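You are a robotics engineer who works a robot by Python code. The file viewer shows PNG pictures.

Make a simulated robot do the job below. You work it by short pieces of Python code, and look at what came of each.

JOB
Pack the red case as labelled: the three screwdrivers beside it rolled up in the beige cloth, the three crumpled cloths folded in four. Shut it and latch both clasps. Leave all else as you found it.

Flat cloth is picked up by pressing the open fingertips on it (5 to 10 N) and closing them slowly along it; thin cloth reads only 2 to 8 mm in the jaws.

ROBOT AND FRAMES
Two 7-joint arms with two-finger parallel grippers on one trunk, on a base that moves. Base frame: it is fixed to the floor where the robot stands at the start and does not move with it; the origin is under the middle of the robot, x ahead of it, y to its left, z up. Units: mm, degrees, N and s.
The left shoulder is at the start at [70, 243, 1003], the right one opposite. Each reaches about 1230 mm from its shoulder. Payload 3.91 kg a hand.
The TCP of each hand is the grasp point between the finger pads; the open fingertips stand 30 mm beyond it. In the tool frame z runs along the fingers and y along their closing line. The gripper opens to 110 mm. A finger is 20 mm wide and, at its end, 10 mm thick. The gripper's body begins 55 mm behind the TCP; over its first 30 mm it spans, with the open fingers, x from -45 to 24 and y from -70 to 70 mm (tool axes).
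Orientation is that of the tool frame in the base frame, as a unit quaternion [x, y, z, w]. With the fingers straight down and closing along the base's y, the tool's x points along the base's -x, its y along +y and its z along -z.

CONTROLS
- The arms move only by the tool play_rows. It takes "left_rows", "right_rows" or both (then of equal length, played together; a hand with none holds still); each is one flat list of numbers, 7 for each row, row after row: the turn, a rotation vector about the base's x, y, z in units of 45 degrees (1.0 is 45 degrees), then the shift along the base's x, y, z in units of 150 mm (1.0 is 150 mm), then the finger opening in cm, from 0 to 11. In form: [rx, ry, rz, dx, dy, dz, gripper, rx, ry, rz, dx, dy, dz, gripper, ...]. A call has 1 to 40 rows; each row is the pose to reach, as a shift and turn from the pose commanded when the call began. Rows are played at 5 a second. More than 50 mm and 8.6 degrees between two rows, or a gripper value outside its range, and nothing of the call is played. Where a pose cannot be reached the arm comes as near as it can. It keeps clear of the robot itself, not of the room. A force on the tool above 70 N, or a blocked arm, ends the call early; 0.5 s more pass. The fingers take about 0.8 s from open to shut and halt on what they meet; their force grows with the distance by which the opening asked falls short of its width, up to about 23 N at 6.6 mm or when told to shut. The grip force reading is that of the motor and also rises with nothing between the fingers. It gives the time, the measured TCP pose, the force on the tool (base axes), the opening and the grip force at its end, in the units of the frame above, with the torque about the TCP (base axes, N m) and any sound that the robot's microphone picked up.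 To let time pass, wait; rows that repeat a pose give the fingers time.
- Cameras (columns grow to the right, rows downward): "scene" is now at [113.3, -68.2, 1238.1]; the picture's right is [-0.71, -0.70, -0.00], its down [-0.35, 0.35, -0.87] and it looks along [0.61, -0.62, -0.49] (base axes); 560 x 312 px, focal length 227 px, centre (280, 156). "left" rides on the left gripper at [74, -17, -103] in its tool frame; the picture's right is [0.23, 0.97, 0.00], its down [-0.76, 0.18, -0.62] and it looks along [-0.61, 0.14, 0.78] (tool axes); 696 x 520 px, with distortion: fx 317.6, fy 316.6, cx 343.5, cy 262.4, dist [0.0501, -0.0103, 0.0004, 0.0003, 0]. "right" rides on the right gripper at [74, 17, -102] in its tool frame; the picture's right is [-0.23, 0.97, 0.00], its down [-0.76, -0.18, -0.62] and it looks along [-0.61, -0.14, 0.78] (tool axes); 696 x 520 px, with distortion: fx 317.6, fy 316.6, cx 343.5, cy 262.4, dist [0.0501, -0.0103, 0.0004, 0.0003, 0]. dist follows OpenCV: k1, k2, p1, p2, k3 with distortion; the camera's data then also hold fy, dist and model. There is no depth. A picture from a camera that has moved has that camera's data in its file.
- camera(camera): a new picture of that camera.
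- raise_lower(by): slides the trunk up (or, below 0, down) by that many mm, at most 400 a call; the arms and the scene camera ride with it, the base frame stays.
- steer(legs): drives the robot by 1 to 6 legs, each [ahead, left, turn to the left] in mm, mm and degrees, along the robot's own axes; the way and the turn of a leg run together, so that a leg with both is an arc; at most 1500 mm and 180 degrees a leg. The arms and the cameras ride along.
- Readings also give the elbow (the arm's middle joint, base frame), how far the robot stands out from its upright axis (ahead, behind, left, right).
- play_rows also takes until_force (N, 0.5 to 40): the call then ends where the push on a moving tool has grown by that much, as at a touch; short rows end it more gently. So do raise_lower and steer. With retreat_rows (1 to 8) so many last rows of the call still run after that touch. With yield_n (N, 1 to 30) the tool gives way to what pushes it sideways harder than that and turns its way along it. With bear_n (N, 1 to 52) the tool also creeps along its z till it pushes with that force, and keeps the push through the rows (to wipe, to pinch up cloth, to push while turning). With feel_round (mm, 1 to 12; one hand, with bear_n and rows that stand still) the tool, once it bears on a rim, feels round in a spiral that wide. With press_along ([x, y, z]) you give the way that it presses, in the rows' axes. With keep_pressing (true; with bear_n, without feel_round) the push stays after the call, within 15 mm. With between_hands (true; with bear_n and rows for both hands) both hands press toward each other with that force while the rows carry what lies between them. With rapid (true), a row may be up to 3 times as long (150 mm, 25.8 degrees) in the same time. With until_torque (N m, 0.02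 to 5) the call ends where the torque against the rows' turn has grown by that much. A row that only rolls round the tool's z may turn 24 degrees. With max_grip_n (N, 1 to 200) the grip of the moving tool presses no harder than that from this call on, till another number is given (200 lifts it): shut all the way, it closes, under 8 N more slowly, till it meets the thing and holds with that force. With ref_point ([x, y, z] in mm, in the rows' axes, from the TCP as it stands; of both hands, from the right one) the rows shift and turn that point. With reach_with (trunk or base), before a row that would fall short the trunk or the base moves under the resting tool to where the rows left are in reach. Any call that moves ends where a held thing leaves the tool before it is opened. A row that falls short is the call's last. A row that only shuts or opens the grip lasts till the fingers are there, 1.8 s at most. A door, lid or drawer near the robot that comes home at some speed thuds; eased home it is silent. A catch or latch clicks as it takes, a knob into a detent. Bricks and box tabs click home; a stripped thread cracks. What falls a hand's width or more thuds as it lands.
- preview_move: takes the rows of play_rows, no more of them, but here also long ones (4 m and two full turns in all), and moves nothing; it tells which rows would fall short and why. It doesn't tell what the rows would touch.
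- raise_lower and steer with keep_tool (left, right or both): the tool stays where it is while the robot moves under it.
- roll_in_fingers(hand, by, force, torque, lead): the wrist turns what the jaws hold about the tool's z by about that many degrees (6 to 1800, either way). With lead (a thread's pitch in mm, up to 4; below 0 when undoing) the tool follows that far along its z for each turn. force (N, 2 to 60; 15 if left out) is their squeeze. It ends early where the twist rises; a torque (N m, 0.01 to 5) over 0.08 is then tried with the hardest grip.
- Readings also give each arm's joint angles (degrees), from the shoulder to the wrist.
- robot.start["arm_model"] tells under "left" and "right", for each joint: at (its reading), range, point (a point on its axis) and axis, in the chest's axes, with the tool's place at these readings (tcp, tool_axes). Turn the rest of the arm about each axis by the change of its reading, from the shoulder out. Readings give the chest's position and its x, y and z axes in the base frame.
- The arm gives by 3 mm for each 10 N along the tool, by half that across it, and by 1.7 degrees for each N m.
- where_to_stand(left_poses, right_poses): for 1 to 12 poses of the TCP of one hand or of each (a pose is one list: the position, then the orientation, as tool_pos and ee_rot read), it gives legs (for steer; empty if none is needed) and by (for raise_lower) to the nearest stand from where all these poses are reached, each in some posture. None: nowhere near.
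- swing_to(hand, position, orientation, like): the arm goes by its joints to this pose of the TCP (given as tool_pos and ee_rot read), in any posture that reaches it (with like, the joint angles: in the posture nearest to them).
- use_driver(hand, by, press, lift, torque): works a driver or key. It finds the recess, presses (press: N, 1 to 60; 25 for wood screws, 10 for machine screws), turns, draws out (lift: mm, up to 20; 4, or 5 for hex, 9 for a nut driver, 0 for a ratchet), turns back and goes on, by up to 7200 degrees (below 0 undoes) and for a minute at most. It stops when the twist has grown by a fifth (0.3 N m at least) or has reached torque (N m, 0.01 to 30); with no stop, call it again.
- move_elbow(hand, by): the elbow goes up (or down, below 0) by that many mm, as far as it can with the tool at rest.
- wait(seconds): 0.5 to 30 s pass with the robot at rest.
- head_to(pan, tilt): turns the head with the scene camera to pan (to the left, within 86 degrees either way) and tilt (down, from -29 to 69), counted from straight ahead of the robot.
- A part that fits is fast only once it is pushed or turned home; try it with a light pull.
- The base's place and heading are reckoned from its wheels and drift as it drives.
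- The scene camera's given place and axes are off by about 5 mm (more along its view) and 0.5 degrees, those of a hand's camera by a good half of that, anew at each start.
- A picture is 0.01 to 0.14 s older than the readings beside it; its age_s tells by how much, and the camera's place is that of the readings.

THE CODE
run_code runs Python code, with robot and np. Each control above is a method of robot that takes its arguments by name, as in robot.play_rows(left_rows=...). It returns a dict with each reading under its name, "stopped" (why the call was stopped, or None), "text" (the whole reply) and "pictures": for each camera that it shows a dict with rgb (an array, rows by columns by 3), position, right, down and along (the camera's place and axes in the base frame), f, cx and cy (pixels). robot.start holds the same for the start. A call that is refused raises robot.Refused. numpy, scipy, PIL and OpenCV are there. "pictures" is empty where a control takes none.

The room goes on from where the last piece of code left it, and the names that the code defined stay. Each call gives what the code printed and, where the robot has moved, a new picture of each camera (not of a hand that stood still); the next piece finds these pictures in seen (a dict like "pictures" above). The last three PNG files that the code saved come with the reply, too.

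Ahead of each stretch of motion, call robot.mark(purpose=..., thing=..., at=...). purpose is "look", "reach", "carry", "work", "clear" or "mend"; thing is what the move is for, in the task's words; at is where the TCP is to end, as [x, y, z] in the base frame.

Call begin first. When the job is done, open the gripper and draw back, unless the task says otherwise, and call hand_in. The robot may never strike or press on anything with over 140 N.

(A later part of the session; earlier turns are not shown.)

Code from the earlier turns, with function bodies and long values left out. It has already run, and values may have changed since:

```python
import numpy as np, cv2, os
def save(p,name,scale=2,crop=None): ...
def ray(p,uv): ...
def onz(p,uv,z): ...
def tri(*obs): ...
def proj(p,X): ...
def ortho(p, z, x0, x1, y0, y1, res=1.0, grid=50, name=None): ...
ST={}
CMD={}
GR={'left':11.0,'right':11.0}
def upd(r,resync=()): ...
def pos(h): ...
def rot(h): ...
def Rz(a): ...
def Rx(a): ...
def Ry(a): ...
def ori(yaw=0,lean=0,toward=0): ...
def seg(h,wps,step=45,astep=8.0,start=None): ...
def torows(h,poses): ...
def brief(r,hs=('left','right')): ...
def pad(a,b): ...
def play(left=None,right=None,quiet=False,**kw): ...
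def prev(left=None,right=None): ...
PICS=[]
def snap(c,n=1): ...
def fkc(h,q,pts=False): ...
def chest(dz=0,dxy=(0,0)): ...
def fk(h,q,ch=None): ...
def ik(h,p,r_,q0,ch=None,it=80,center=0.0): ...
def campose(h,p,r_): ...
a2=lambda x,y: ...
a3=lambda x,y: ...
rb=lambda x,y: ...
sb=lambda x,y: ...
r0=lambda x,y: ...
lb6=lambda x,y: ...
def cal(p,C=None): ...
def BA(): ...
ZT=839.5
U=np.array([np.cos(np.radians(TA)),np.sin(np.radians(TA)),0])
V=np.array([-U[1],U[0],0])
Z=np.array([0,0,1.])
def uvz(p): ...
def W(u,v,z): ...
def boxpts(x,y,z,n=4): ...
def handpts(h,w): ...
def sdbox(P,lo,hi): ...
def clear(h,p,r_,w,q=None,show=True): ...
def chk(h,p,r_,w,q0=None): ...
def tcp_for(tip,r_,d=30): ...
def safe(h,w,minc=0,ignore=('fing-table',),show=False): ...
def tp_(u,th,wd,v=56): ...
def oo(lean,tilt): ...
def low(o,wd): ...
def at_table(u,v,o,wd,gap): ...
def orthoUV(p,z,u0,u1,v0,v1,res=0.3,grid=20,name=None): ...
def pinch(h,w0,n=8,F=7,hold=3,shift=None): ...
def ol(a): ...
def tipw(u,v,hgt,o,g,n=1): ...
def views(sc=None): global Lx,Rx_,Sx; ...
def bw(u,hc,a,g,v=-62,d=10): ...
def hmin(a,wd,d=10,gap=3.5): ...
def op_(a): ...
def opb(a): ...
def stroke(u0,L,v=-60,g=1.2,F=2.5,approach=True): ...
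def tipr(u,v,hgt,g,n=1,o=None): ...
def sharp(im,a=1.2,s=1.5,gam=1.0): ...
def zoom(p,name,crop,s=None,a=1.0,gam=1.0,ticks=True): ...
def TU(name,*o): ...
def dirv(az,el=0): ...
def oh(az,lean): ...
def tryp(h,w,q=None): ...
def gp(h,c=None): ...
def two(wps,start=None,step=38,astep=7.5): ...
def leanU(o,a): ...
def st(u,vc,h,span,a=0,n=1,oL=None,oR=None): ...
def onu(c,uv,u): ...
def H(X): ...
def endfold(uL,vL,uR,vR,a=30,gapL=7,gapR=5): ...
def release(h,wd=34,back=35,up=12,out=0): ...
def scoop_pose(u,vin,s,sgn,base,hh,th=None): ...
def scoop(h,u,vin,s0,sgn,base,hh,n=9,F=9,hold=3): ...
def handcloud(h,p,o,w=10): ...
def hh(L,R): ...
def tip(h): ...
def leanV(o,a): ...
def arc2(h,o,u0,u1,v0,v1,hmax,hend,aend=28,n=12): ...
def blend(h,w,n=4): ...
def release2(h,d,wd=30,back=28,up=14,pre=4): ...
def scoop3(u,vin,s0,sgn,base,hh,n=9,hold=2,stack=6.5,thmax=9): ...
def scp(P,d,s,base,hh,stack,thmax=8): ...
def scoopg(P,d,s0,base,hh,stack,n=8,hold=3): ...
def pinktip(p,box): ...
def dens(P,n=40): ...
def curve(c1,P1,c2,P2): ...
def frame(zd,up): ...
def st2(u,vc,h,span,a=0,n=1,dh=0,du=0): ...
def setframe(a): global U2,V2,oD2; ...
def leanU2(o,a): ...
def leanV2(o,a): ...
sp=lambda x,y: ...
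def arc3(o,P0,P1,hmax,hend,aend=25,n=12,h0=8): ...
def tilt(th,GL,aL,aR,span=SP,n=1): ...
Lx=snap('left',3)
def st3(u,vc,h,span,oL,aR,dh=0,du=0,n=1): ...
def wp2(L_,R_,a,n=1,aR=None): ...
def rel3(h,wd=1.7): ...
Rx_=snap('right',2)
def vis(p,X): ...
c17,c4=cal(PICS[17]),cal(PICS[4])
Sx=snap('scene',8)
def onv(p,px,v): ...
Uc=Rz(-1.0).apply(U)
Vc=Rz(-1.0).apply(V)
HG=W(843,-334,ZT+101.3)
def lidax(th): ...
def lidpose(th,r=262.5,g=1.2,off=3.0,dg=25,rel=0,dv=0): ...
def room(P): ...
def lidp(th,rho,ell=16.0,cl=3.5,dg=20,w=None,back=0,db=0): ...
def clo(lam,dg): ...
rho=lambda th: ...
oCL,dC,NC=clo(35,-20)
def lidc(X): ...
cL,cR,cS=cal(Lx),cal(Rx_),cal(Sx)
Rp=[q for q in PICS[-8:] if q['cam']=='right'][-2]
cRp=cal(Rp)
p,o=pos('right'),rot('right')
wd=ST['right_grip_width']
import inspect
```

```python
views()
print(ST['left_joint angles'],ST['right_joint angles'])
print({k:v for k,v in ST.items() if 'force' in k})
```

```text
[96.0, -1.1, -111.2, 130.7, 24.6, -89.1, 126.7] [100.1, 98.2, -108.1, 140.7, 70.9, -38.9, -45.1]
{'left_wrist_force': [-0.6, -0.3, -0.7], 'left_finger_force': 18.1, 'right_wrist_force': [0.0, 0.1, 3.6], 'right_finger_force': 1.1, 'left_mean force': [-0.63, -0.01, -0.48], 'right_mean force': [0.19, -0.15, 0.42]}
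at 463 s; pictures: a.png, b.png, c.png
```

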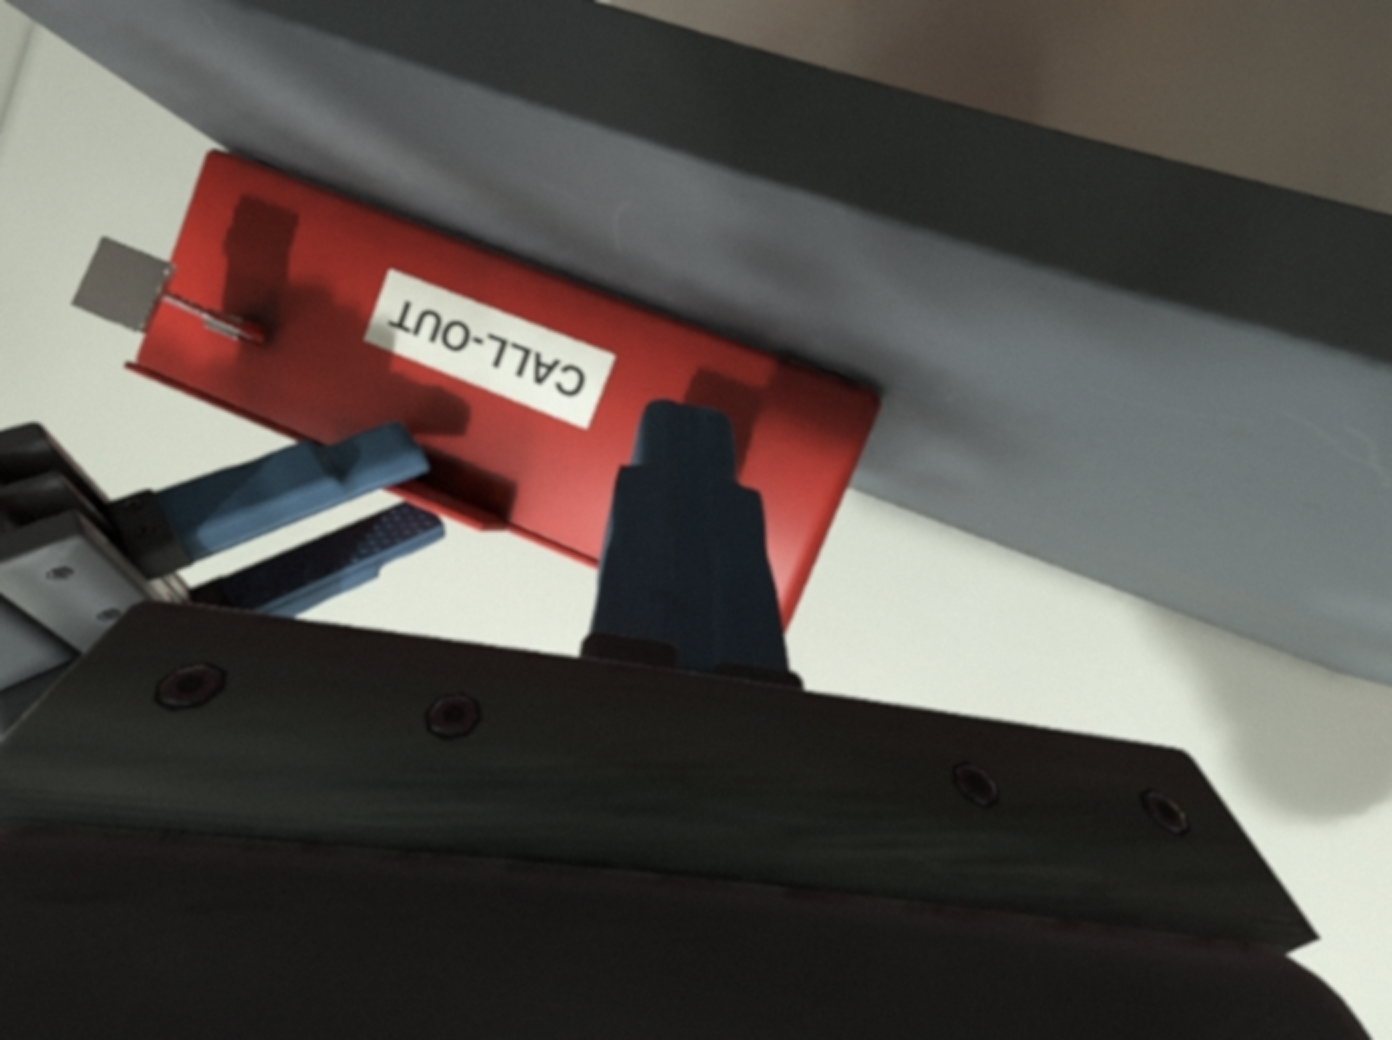

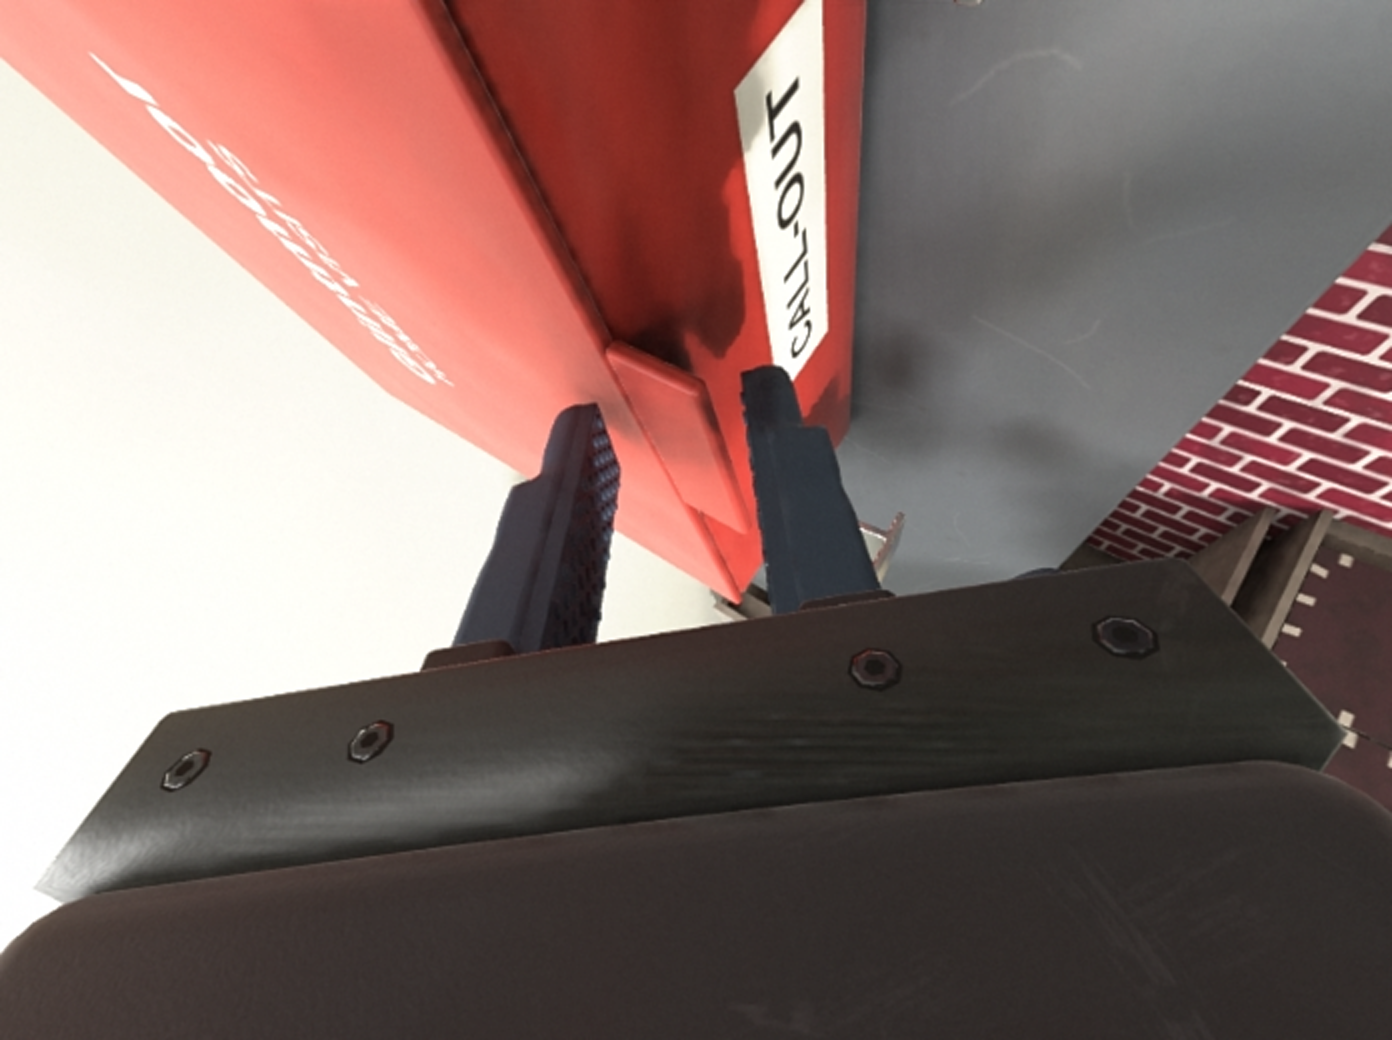

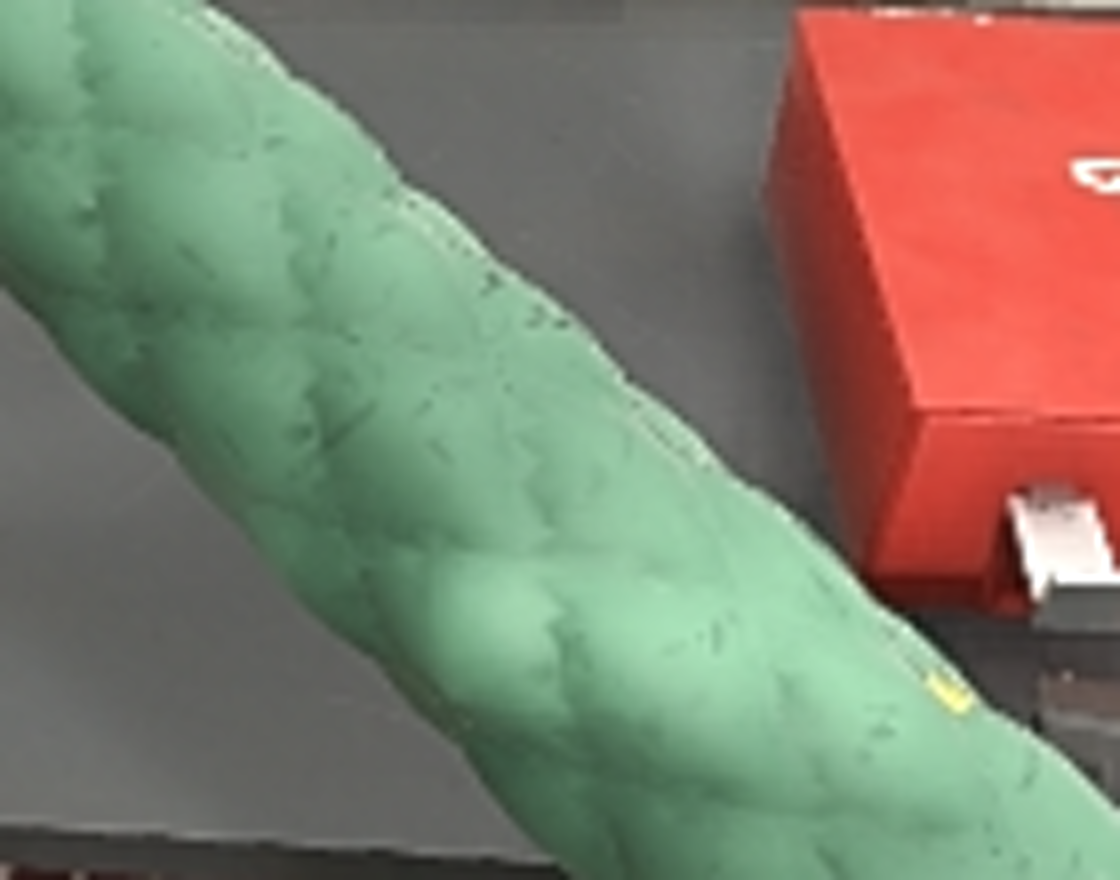

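```python
def r2(x,z,ph):
    a=np.radians(ph);return np.array([x*np.cos(a)+z*np.sin(a),-x*np.sin(a)+z*np.cos(a)])
def clasp_path(hu,hh_,dg,lam=35,past=13.0,rc=28.0):
    l=np.radians(lam);d=np.array([np.cos(l),-np.sin(l)]);N=np.array([np.sin(l),np.cos(l)]);sk=10*abs(np.sin(np.radians(dg)))
    Hn=np.array([hu,hh_]);out={}
    for ph in range(0,91,5):
        Ta=Hn+r2(-42,-9.5,ph)+d*(past+3.4-sk)-N*10
        Tb=Hn+r2(-rc,-1.5,ph)-d*sk-N*10
        out[ph]=(Ta,Tb)
    return out
PL=clasp_path(586.5,68.5,-20)
for k,(a,b) in PL.items(): print(k,a.round(1),b.round(1))
vL=-233
wl=[tipw(548.5,vL,38.5,oCL,0,4)]+[tipw(*( (PL[p][0][0],vL,PL[p][0][1]) ),oCL,0,1) for p in (5,15,25,35,45,55,60)]
L=seg('left',wl)
print(tryp('left',L))
for w_ in L[3:5]+L[-1:]: clear('left',w_[0],w_[1],0)
p,o=CMD['right'];R=seg('right',[(p-Z*2.0,o,GR['right'],4)])
print(hh(L,R),GR)
prev(left=L,right=R)
```

```text
0 [549.4  43.4] [550.   60.8]
5 [548.7  47.1] [549.9  63.2]
10 [548.4  50.8] [550.1  65.7]
15 [548.4  54.6] [550.5  68.1]
20 [548.7  58.3] [551.1  70.4]
25 [549.3  62. ] [552.   72.7]
30 [550.3  65.6] [553.  75.]
35 [551.5  69.2] [554.2  77.1]
40 [553.1  72.6] [555.5  79.1]
45 [555.   75.8] [557.1  81. ]
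50 [557.1  78.9] [558.8  82.8]
55 [559.5  81.8] [560.7  84.3]
60 [562.2  84.5] [562.7  85.8]
65 [565.   86.9] [564.8  87. ]
70 [568.1  89.1] [567.   88.1]
75 [571.3  91. ] [569.3  88.9]
80 [574.7  92.6] [571.6  89.6]
85 [578.3  93.9] [574.  90.]
90 [581.9  94.9] [576.5  90.3]
(array([  99.,    2., -108.,  126.,   28.,  -82.,  122.]), 0, 'fing-claspL', -11, 1, array([ 607.,  221., 1214.]))
    [('fing-claspL', 4), ('fing-table', 28), ('fing-case', 35), ('body-claspL', 52), ('body-table', 53)]
    [('fing-claspL', -4), ('fing-case', 35), ('fing-table', 37), ('fing-lid', 51), ('body-claspL', 57)]
    [('fing-claspL', -4), ('fing-lid', 12), ('fing-case', 21), ('body-lid', 64), ('body-claspL', 66)]
(61, 4) {'left': 0.0, 'right': np.float64(3.127005292190565)}
every row is in reach
at 463 s; pictures: scene
```

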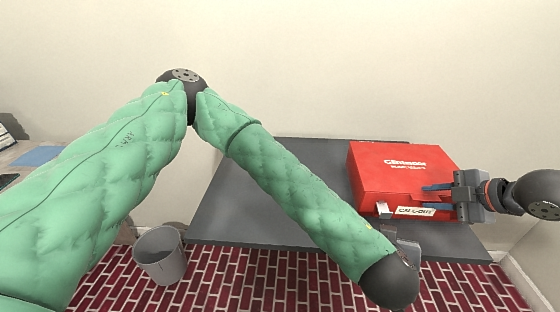

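```python
robot.mark(purpose='reach',thing='left clasp',at=[float(x) for x in L[3][0]])
r=play(left=L[:4],right=R)
robot.mark(purpose='work',thing='left clasp',at=[float(x) for x in L[-1][0]])
r=play(left=L[4:],until_force=12)
print(r['text'])
print(tip('left'))
views((330,170,450,260))
```

```text
t 464.6 stopped: None
  left [503.9, -270.0, 895.1] F [-0.9, -0.3, -0.4] w 0.0 gf 17.8 q [95.7, 0.1, -112.2, 125.7, 23.5, -83.4, 124.5] elb [609.0, 210.0, 1181.0]
  right [536.2, -395.0, 957.7] F [-0.4, 0.6, 6.3] w 31.7 gf 1.3 q [100.1, 98.1, -108.0, 140.8, 70.8, -39.3, -45.0] elb [32.0, -783.0, 1123.0]
  > left joints allow a turn about the tool's z of: [90.0, -130.0]
  > right joints allow a turn about the tool's z of: [220.0, -120.0]
t 467.0 stopped: None
  left [517.5, -271.0, 940.2] F [-0.8, 0.1, -0.9] w 0.0 gf 18.4 q [98.8, 1.7, -108.7, 125.9, 27.8, -81.9, 122.1] elb [607.0, 224.0, 1214.0]
  > left joints allow a turn about the tool's z of: [100.0, -130.0]
time: 467.0
left_tool_pos: [517.5, -271.0, 940.2]
left_ee_rot: [0.129, 0.866, -0.179, 0.449]
left_wrist_force: [-0.8, 0.1, -0.9]
left_torque: [0.04, -0.07, 0.05]
left_grip_width: 0.0
left_finger_force: 18.4
left_joint angles: [98.8, 1.7, -108.7, 125.9, 27.8, -81.9, 122.1]
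left_elbow: [607.0, 224.0, 1214.0]
right_tool_pos: [536.1, -395.0, 957.7]
right_ee_rot: [0.669, -0.622, 0.101, -0.395]
right_wrist_force: [-0.3, 0.5, 6.4]
right_torque: [-0.06, -0.11, 0.0]
right_grip_width: 32.0
right_finger_force: 2.1
right_joint angles: [100.0, 98.1, -108.1, 140.8, 70.5, -39.1, -44.9]
right_elbow: [32.0, -783.0, 1124.0]
left joints allow a turn about the tool's z of: [100.0, -130.0]
trunk travel left (down, up): [-587.0, 353.0]
robot x, y, heading: [-2.3, -0.9, 0.1]
stands out: [690.0, 270.0, 320.0, 870.0]
chest position: [-2.4, -2.7, 1143.4]
chest axes: [[1.0, 0.0001, 0.0021], [-0.0001, 1.0, 0.0023], [-0.0021, -0.0023, 1.0]]
head pan, tilt: [0.0, 35.0]
[ 562.2 -233.    84.5]
at 467 s; pictures: scene, left, a.png, b.png, c.png
```

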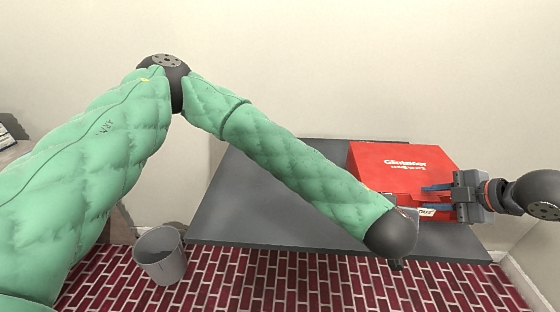

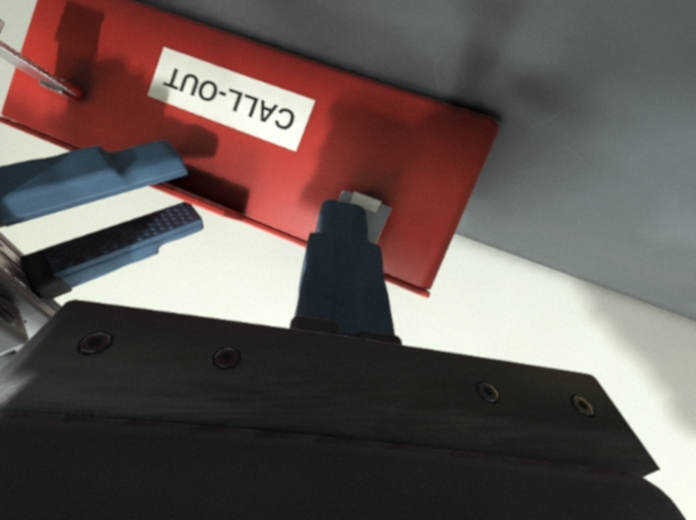

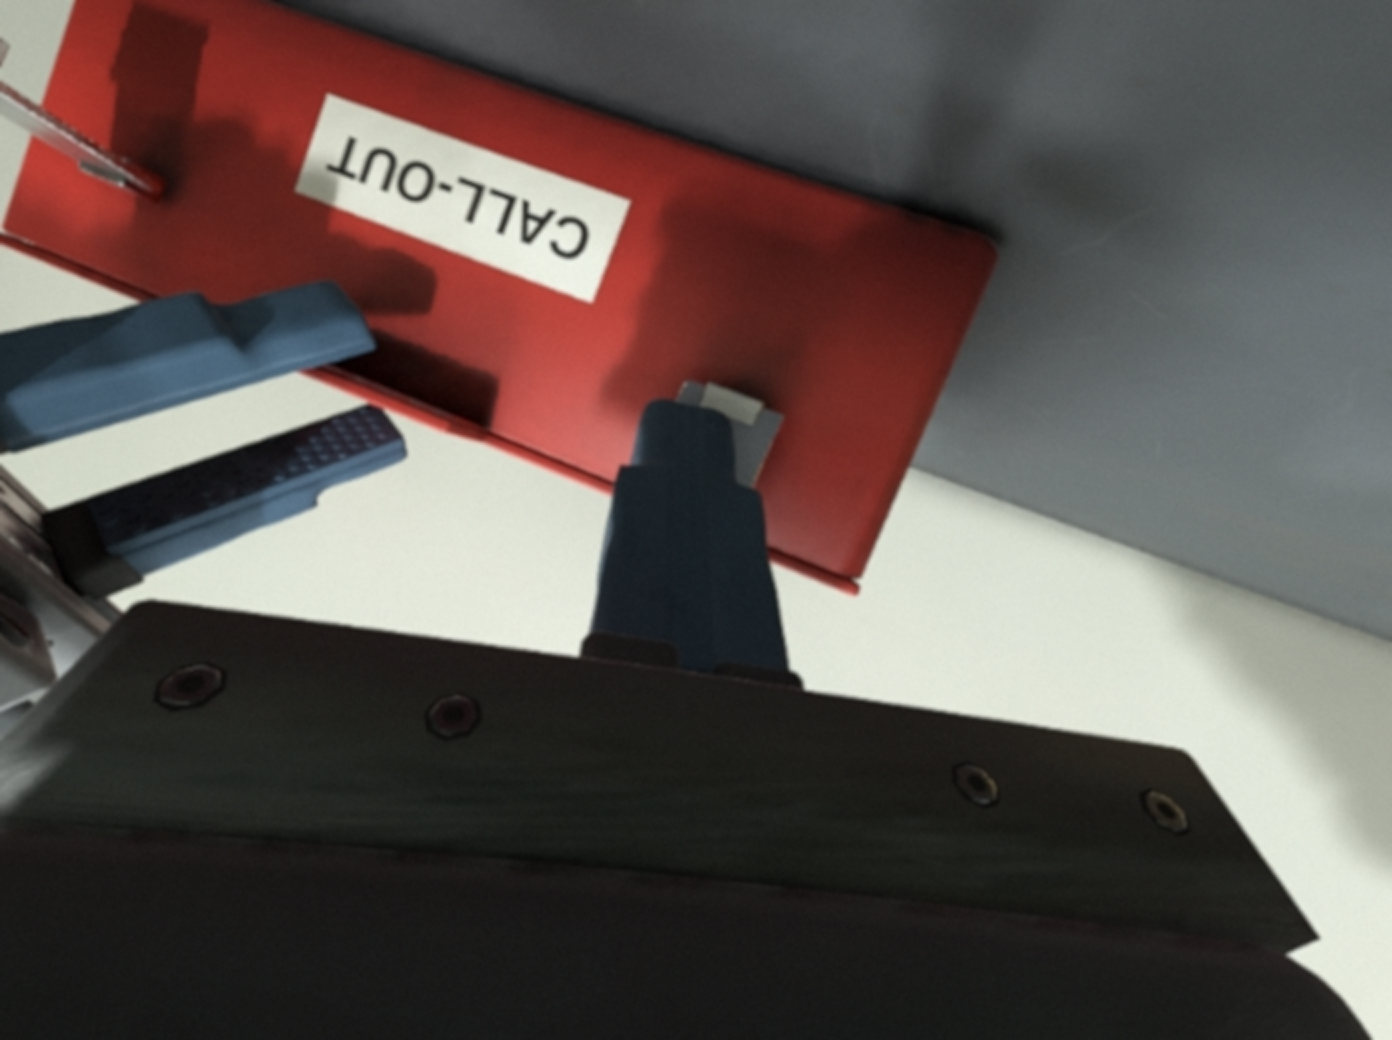

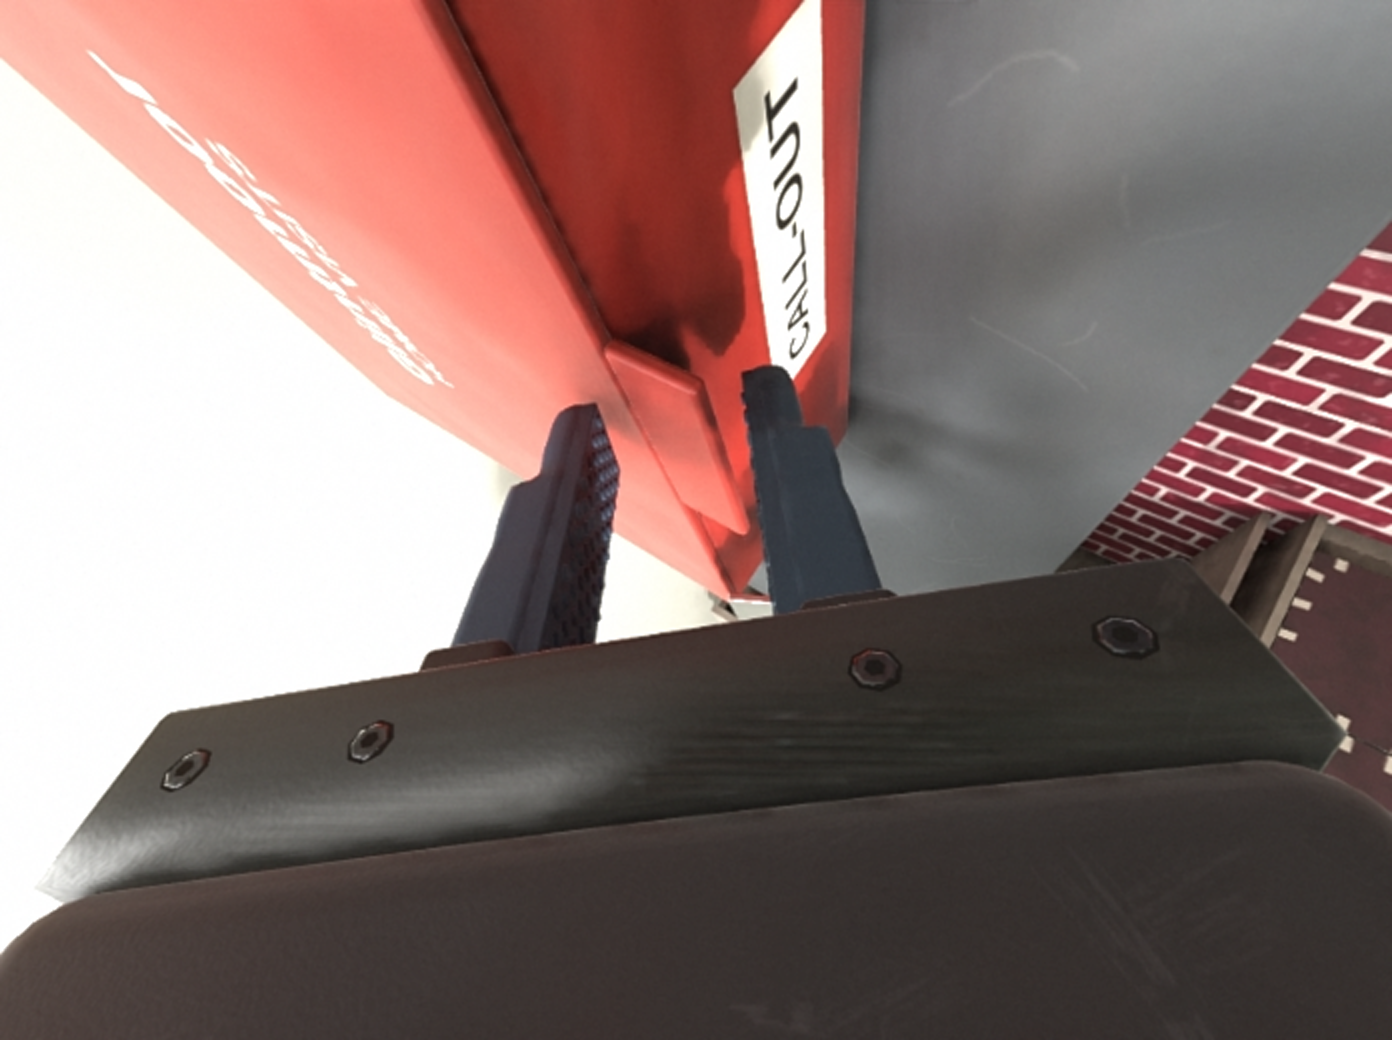

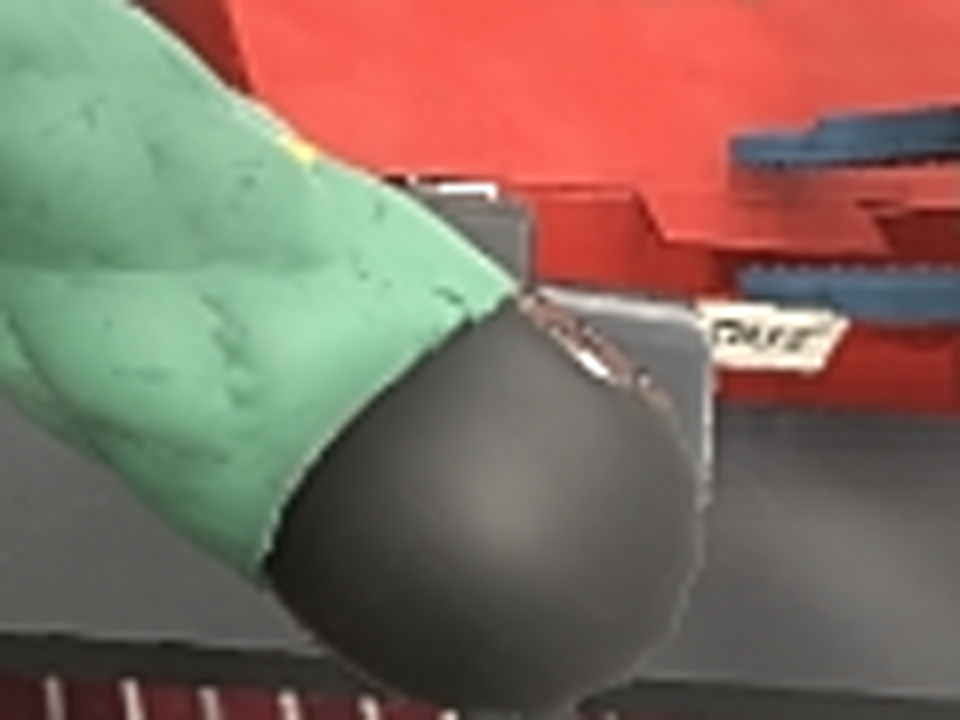

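```python
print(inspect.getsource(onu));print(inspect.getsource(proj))
Lc=cal(Lx)
for px in [(365.5,201.5),(342,191),(392,207),(429,296),(429,288),(498,122)]:
    print(px,[np.round(onu(Lc,*px,u),1) if True else 0 for u in (585,590)])
zoom(Lx,'a.png',(290,160,450,310),gam=0.7)
zoom(Rx_,'b.png',(320,240,430,320))
```

```text
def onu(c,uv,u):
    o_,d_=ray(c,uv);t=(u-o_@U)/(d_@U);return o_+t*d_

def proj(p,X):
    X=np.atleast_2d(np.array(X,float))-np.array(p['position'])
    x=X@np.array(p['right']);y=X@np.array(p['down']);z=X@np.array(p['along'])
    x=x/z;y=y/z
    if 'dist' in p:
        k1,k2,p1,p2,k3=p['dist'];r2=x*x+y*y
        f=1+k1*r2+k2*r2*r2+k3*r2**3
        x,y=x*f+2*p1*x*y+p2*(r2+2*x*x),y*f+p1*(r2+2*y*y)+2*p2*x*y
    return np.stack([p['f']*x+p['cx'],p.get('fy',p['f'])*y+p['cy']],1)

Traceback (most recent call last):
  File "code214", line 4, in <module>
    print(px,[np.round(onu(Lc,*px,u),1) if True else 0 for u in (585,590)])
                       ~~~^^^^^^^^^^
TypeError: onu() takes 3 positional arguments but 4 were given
at 467 s; pictures: none, as the robot has not moved
```

```python
for px in [(365.5,201.5),(342,191),(392,207),(429,296),(429,288),(498,122)]:
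    print(px,[H(onu(Lc,px,u)).round(1) for u in (585,590)])
zoom(Lx,'a.png',(290,160,450,310),gam=0.7)
zoom(Rx_,'b.png',(320,240,430,320))
```

```text
(365.5, 201.5) [array([ 585. , -231.8,   71.7]), array([ 590. , -232.6,   70.9])]
(342, 191) [array([ 585. , -245.9,   70.8]), array([ 590. , -247.1,   70. ])]
(392, 207) [array([ 585. , -217.6,   69.6]), array([ 590. , -218. ,   68.8])]
(429, 296) [array([ 585. , -182.9,  105.8]), array([ 590. , -182.2,  106.1])]
(429, 288) [array([ 585. , -184.4,  102. ]), array([ 590. , -183.8,  102.1])]
(498, 122) [array([ 585. , -185. ,   13.2]), array([ 590. , -184.4,   10.7])]
at 467 s; pictures: a.png, b.png
```

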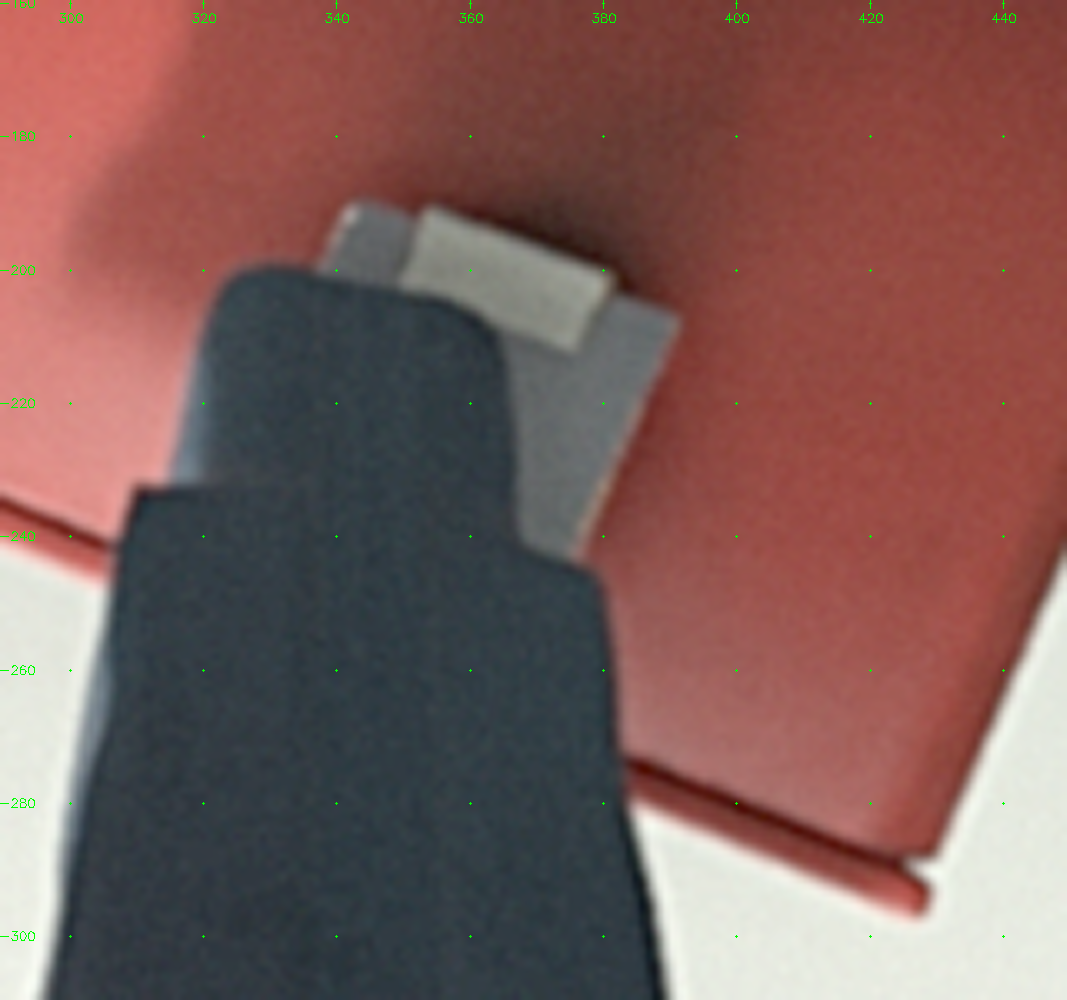

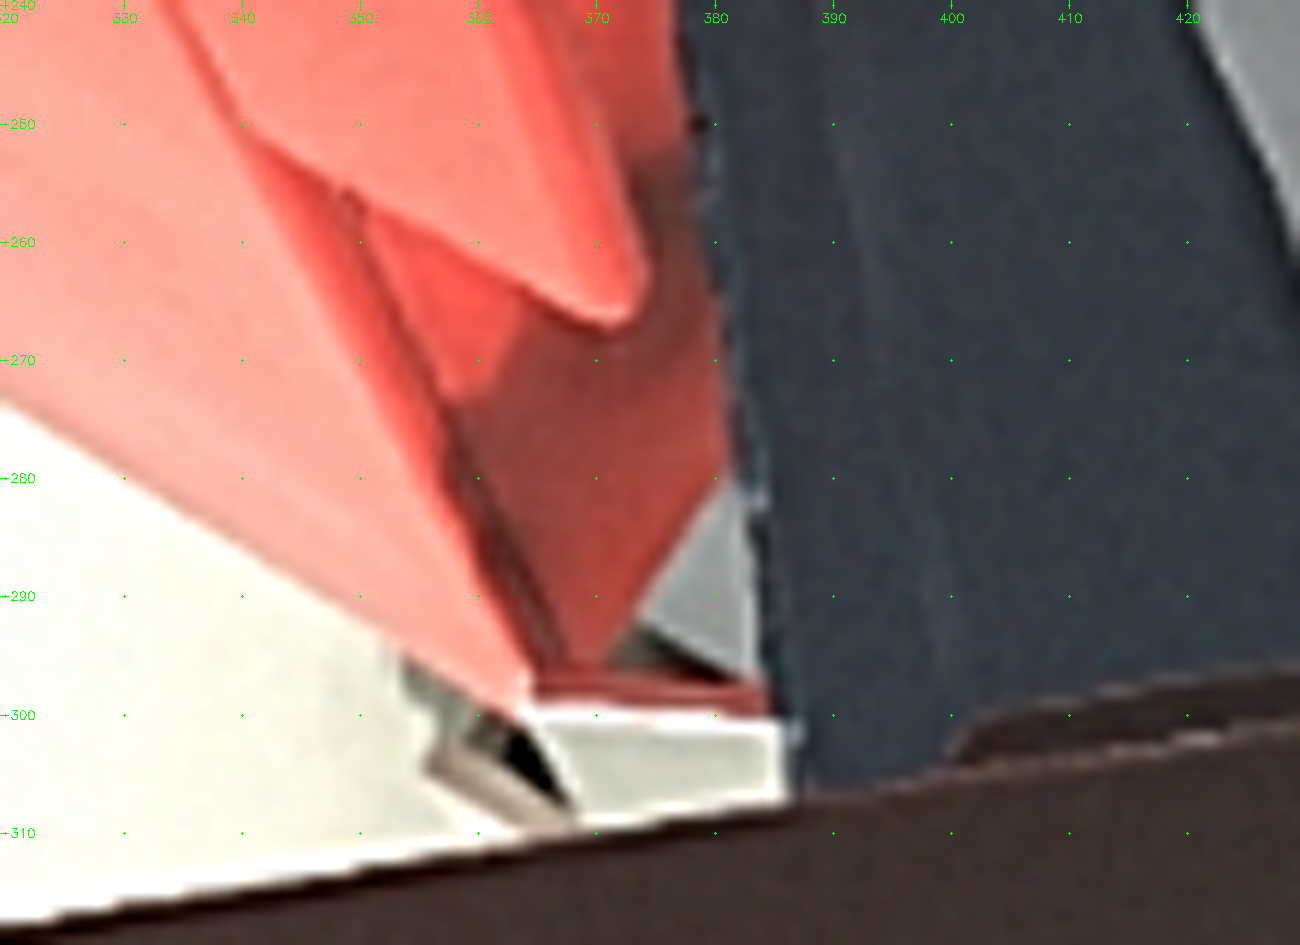

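```python
L=seg('left',[tipw(567,-234,88.6,oCL,0,2),tipw(571.6,-234,90.4,oCL,0,2),tipw(576.5,-234,91,oCL,0,3),tipw(581,-234,91,oCL,0,3)])
robot.mark(purpose='work',thing='left clasp',at=[float(x) for x in L[-1][0]])
r=play(left=L,until_force=12)
print(r['text'])
print(tip('left'),H(pos('left')+rot('left').apply([0,0,30])))
views((330,170,450,260))
zoom(Lx,'a.png',(290,150,450,300),gam=0.7)
zoom(Rx_,'b.png',(320,240,430,320))
```

```text
t 469.6 stopped: stopped in row 10 (left hand): the force on the tool changed by as much as was asked; the commanded pose now lies on the row's line, as far along as the tool got
  left [529.7, -273.4, 947.1] F [-2.3, -0.2, -1.5] w 0.0 gf 17.6 q [99.4, 2.4, -108.0, 124.9, 28.9, -80.2, 120.9] elb [606.0, 230.0, 1219.0]
  > left joints allow a turn about the tool's z of: [100.0, -130.0]
  > heard: click
  > stopped in row 10 (left hand): the force on the tool changed by as much as was asked; the commanded pose now lies on the row's line, as far along as the tool got
time: 469.6
left_tool_pos: [529.7, -273.4, 947.1]
left_ee_rot: [0.13, 0.867, -0.179, 0.446]
left_wrist_force: [-2.3, -0.2, -1.5]
left_torque: [0.02, -0.06, 0.02]
left_grip_width: 0.0
left_finger_force: 17.6
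left_joint angles: [99.4, 2.4, -108.0, 124.9, 28.9, -80.2, 120.9]
left_elbow: [606.0, 230.0, 1219.0]
right_tool_pos: [536.3, -395.0, 957.9]
right_ee_rot: [0.669, -0.621, 0.101, -0.396]
right_wrist_force: [0.0, 0.3, 1.7]
right_torque: [-0.08, 0.06, -0.01]
right_grip_width: 31.4
right_finger_force: 1.0
right_joint angles: [100.0, 98.2, -108.0, 140.9, 70.5, -39.1, -44.8]
right_elbow: [31.0, -783.0, 1123.0]
left joints allow a turn about the tool's z of: [100.0, -130.0]
trunk travel left (down, up): [-587.0, 353.0]
robot x, y, heading: [-2.2, -0.9, 0.1]
stands out: [690.0, 270.0, 320.0, 870.0]
chest position: [-2.1, -2.9, 1142.3]
chest axes: [[1.0, 0.0002, 0.0019], [-0.0002, 1.0, 0.0025], [-0.0019, -0.0025, 1.0]]
head pan, tilt: [0.0, 35.0]
heard: click
stopped in row 10 (left hand): the force on the tool changed by as much as was asked; the commanded pose now lies on the row's line, as far along as the tool got
[ 575.2 -235.    91.5] [ 575.2 -235.    91.5]
at 470 s; pictures: scene, left, c.png, a.png, b.png
```

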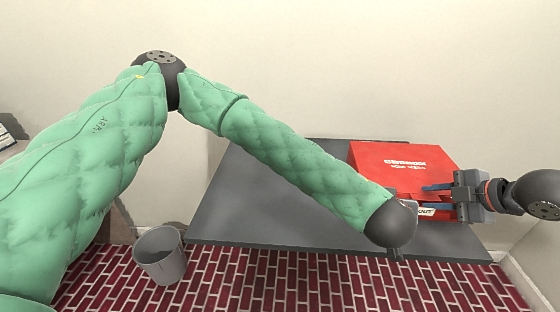

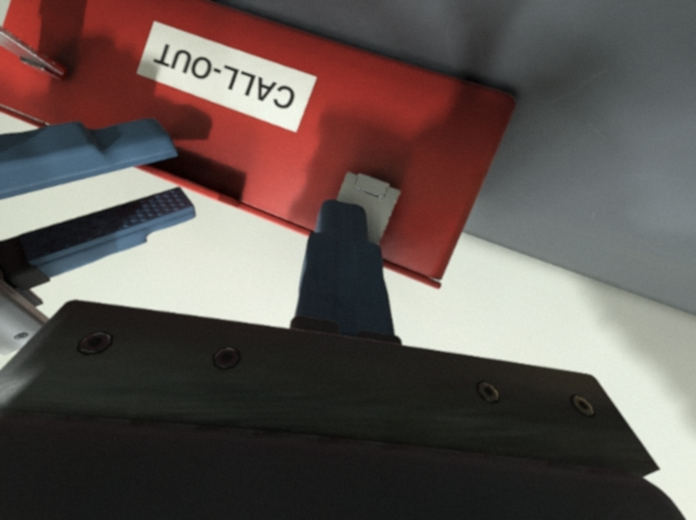

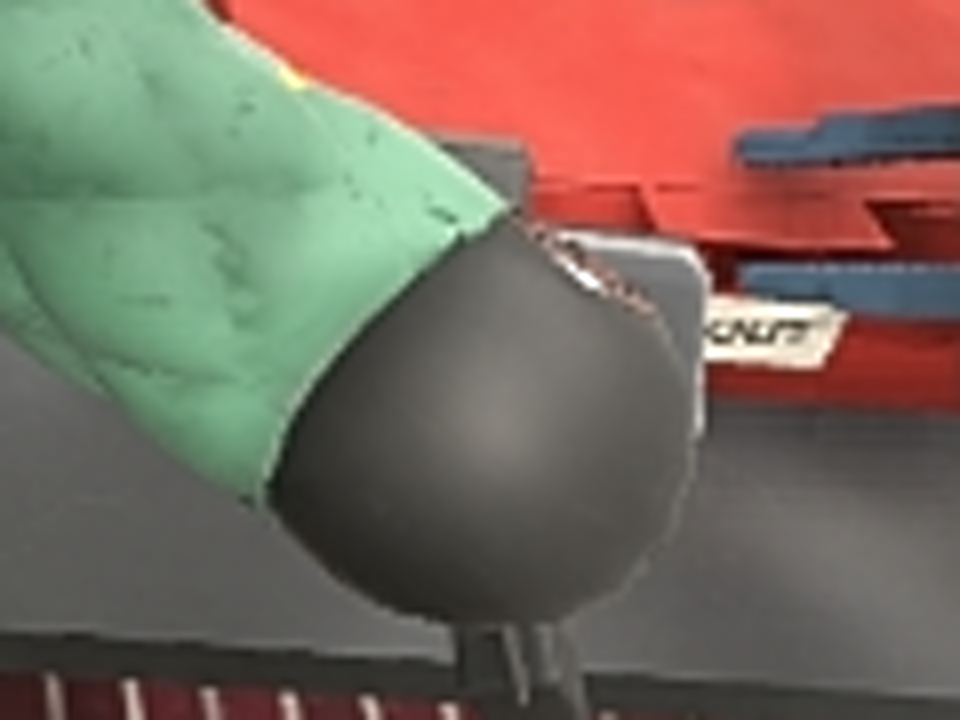

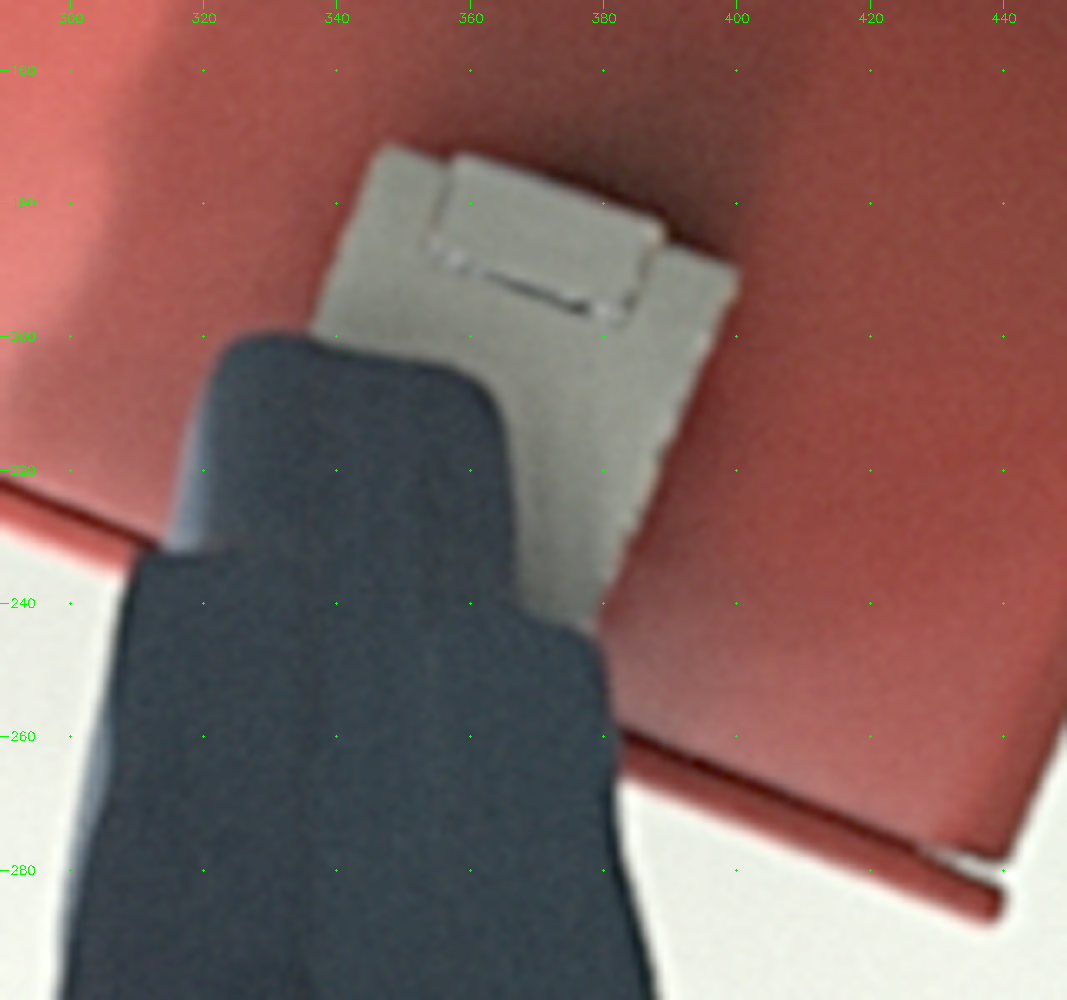

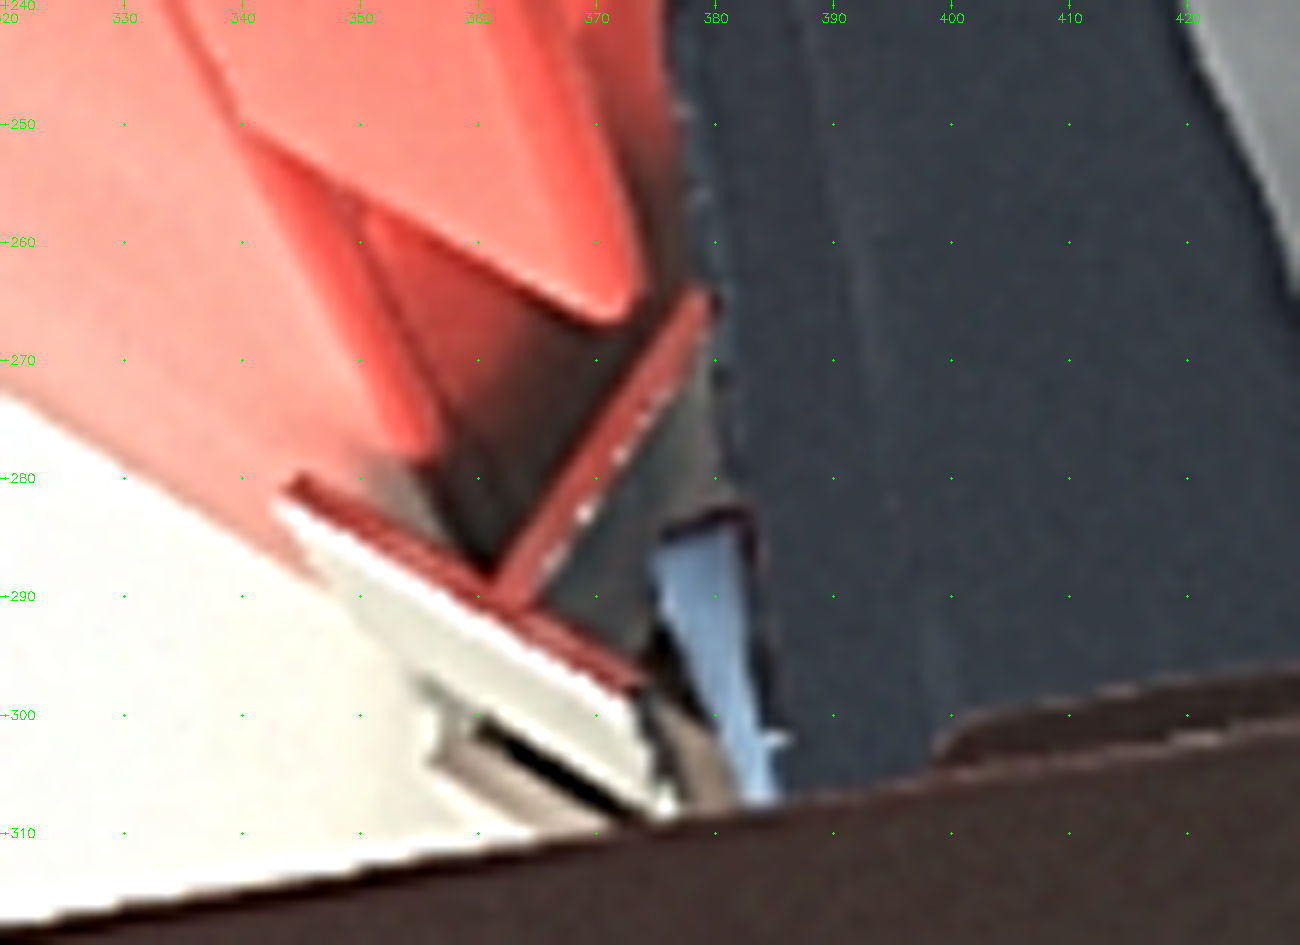

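```python
Lc=cal(Lx)
for px in [(372,186),(347,171),(401,189)]:
    print(px,[H(onu(Lc,px,u)).round(1) for u in (585,590)])
zoom(Lx,'a.png',(0,0,140,130),gam=0.8)
pR,oR=CMD['right'];zR=oR.apply([0,0,1]);print(zR@U,zR@V,zR@Z)
vR=-436
for dg in(-20,-30):
    oC2=clo(35,dg)[0]
    PR=clasp_path(583.5,69.5,dg)
    wl=[tipw(548,-240,88,oCL,0,2),tipw(520,-275,76,oCL,0,2),tipw(505,-380,55,oC2,0,3),tipw(518,-428,45,oC2,0,2),tipw(545,vR,38.5,oC2,0,3)]
    L=seg('left',wl);print(dg,len(L),tryp('left',L))
    L2=seg('left',[tipw(PR[p][0][0],vR,PR[p][0][1],oC2,0,1) for p in (5,15,25,35,45,55,60)]+[tipw(578,vR,91,oC2,0)],start=L[-1])
    print(tryp('left',L2,tryp('left',L)[0]))
for tgt in [(540,-520,230),(560,-560,230),(520,-580,230),(560,-600,200),(500,-620,220)]:
    R=seg('right',[(pR-zR*30-V*8,oR,GR['right'],2),tipw(*tgt,oR,8,5)])
    print(tgt,len(R),tryp('right',R),hh(L,R),hh(L2,[R[-1]]))
```

```text
(372, 186) [array([ 585. , -231. ,   72.2]), array([ 590. , -231.8,   71.1])]
(347, 171) [array([ 585. , -245.5,   69.4]), array([ 590. , -246.8,   68.3])]
(401, 189) [array([ 585. , -217.2,   68.9]), array([ 590. , -217.6,   67.7])]
0.5856671828471511 0.46435076575563766 -0.6643585758293745
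-20 12 (array([  93.,  -20., -107.,  103.,   30.,  -82.,  121.]), 0, 'fing-claspL', 0, 4, array([ 568.,   27., 1158.]))
(array([  96.,  -17., -103.,  102.,   34.,  -80.,  116.]), 0, 'fing-claspR', -11, 2, array([ 574.,   45., 1187.]))
-30 12 (array([  92.,  -16., -108.,  107.,   23.,  -73.,  122.]), 0, 'fing-claspL', 0, 3, array([ 581.,   61., 1151.]))
(array([  96.,  -14., -105.,  105.,   27.,  -71.,  118.]), 0, 'fing-claspR', -12, 2, array([ 586.,   79., 1183.]))
(540, -520, 230) 7 (array([107., 116., -92., 130., 109., -59., -81.]), 0, 'fing-lid', 3, 9, array([-120., -748., 1080.])) (68, 0) (58, 6)
(560, -560, 230) 8 (array([108., 114., -92., 125., 111., -61., -86.]), 0, 'fing-lid', 3, 8, array([-110., -752., 1082.])) (68, 0) (97, 7)
(520, -580, 230) 8 (array([107., 119., -91., 126., 113., -63., -89.]), 0, 'fing-lid', 3, 9, array([-151., -734., 1071.])) (68, 0) (119, 5)
(560, -600, 200) 8 (array([107., 116., -95., 121., 113., -60., -93.]), 0, 'fing-lid', 3, 10, array([-123., -746., 1080.])) (68, 0) (138, 7)
(500, -620, 220) 9 (array([107., 122., -91., 123., 116., -65., -95.]), 0, 'fing-lid', 3, 9, array([-175., -721., 1064.])) (68, 0) (160, 6)
at 470 s; pictures: a.png
```

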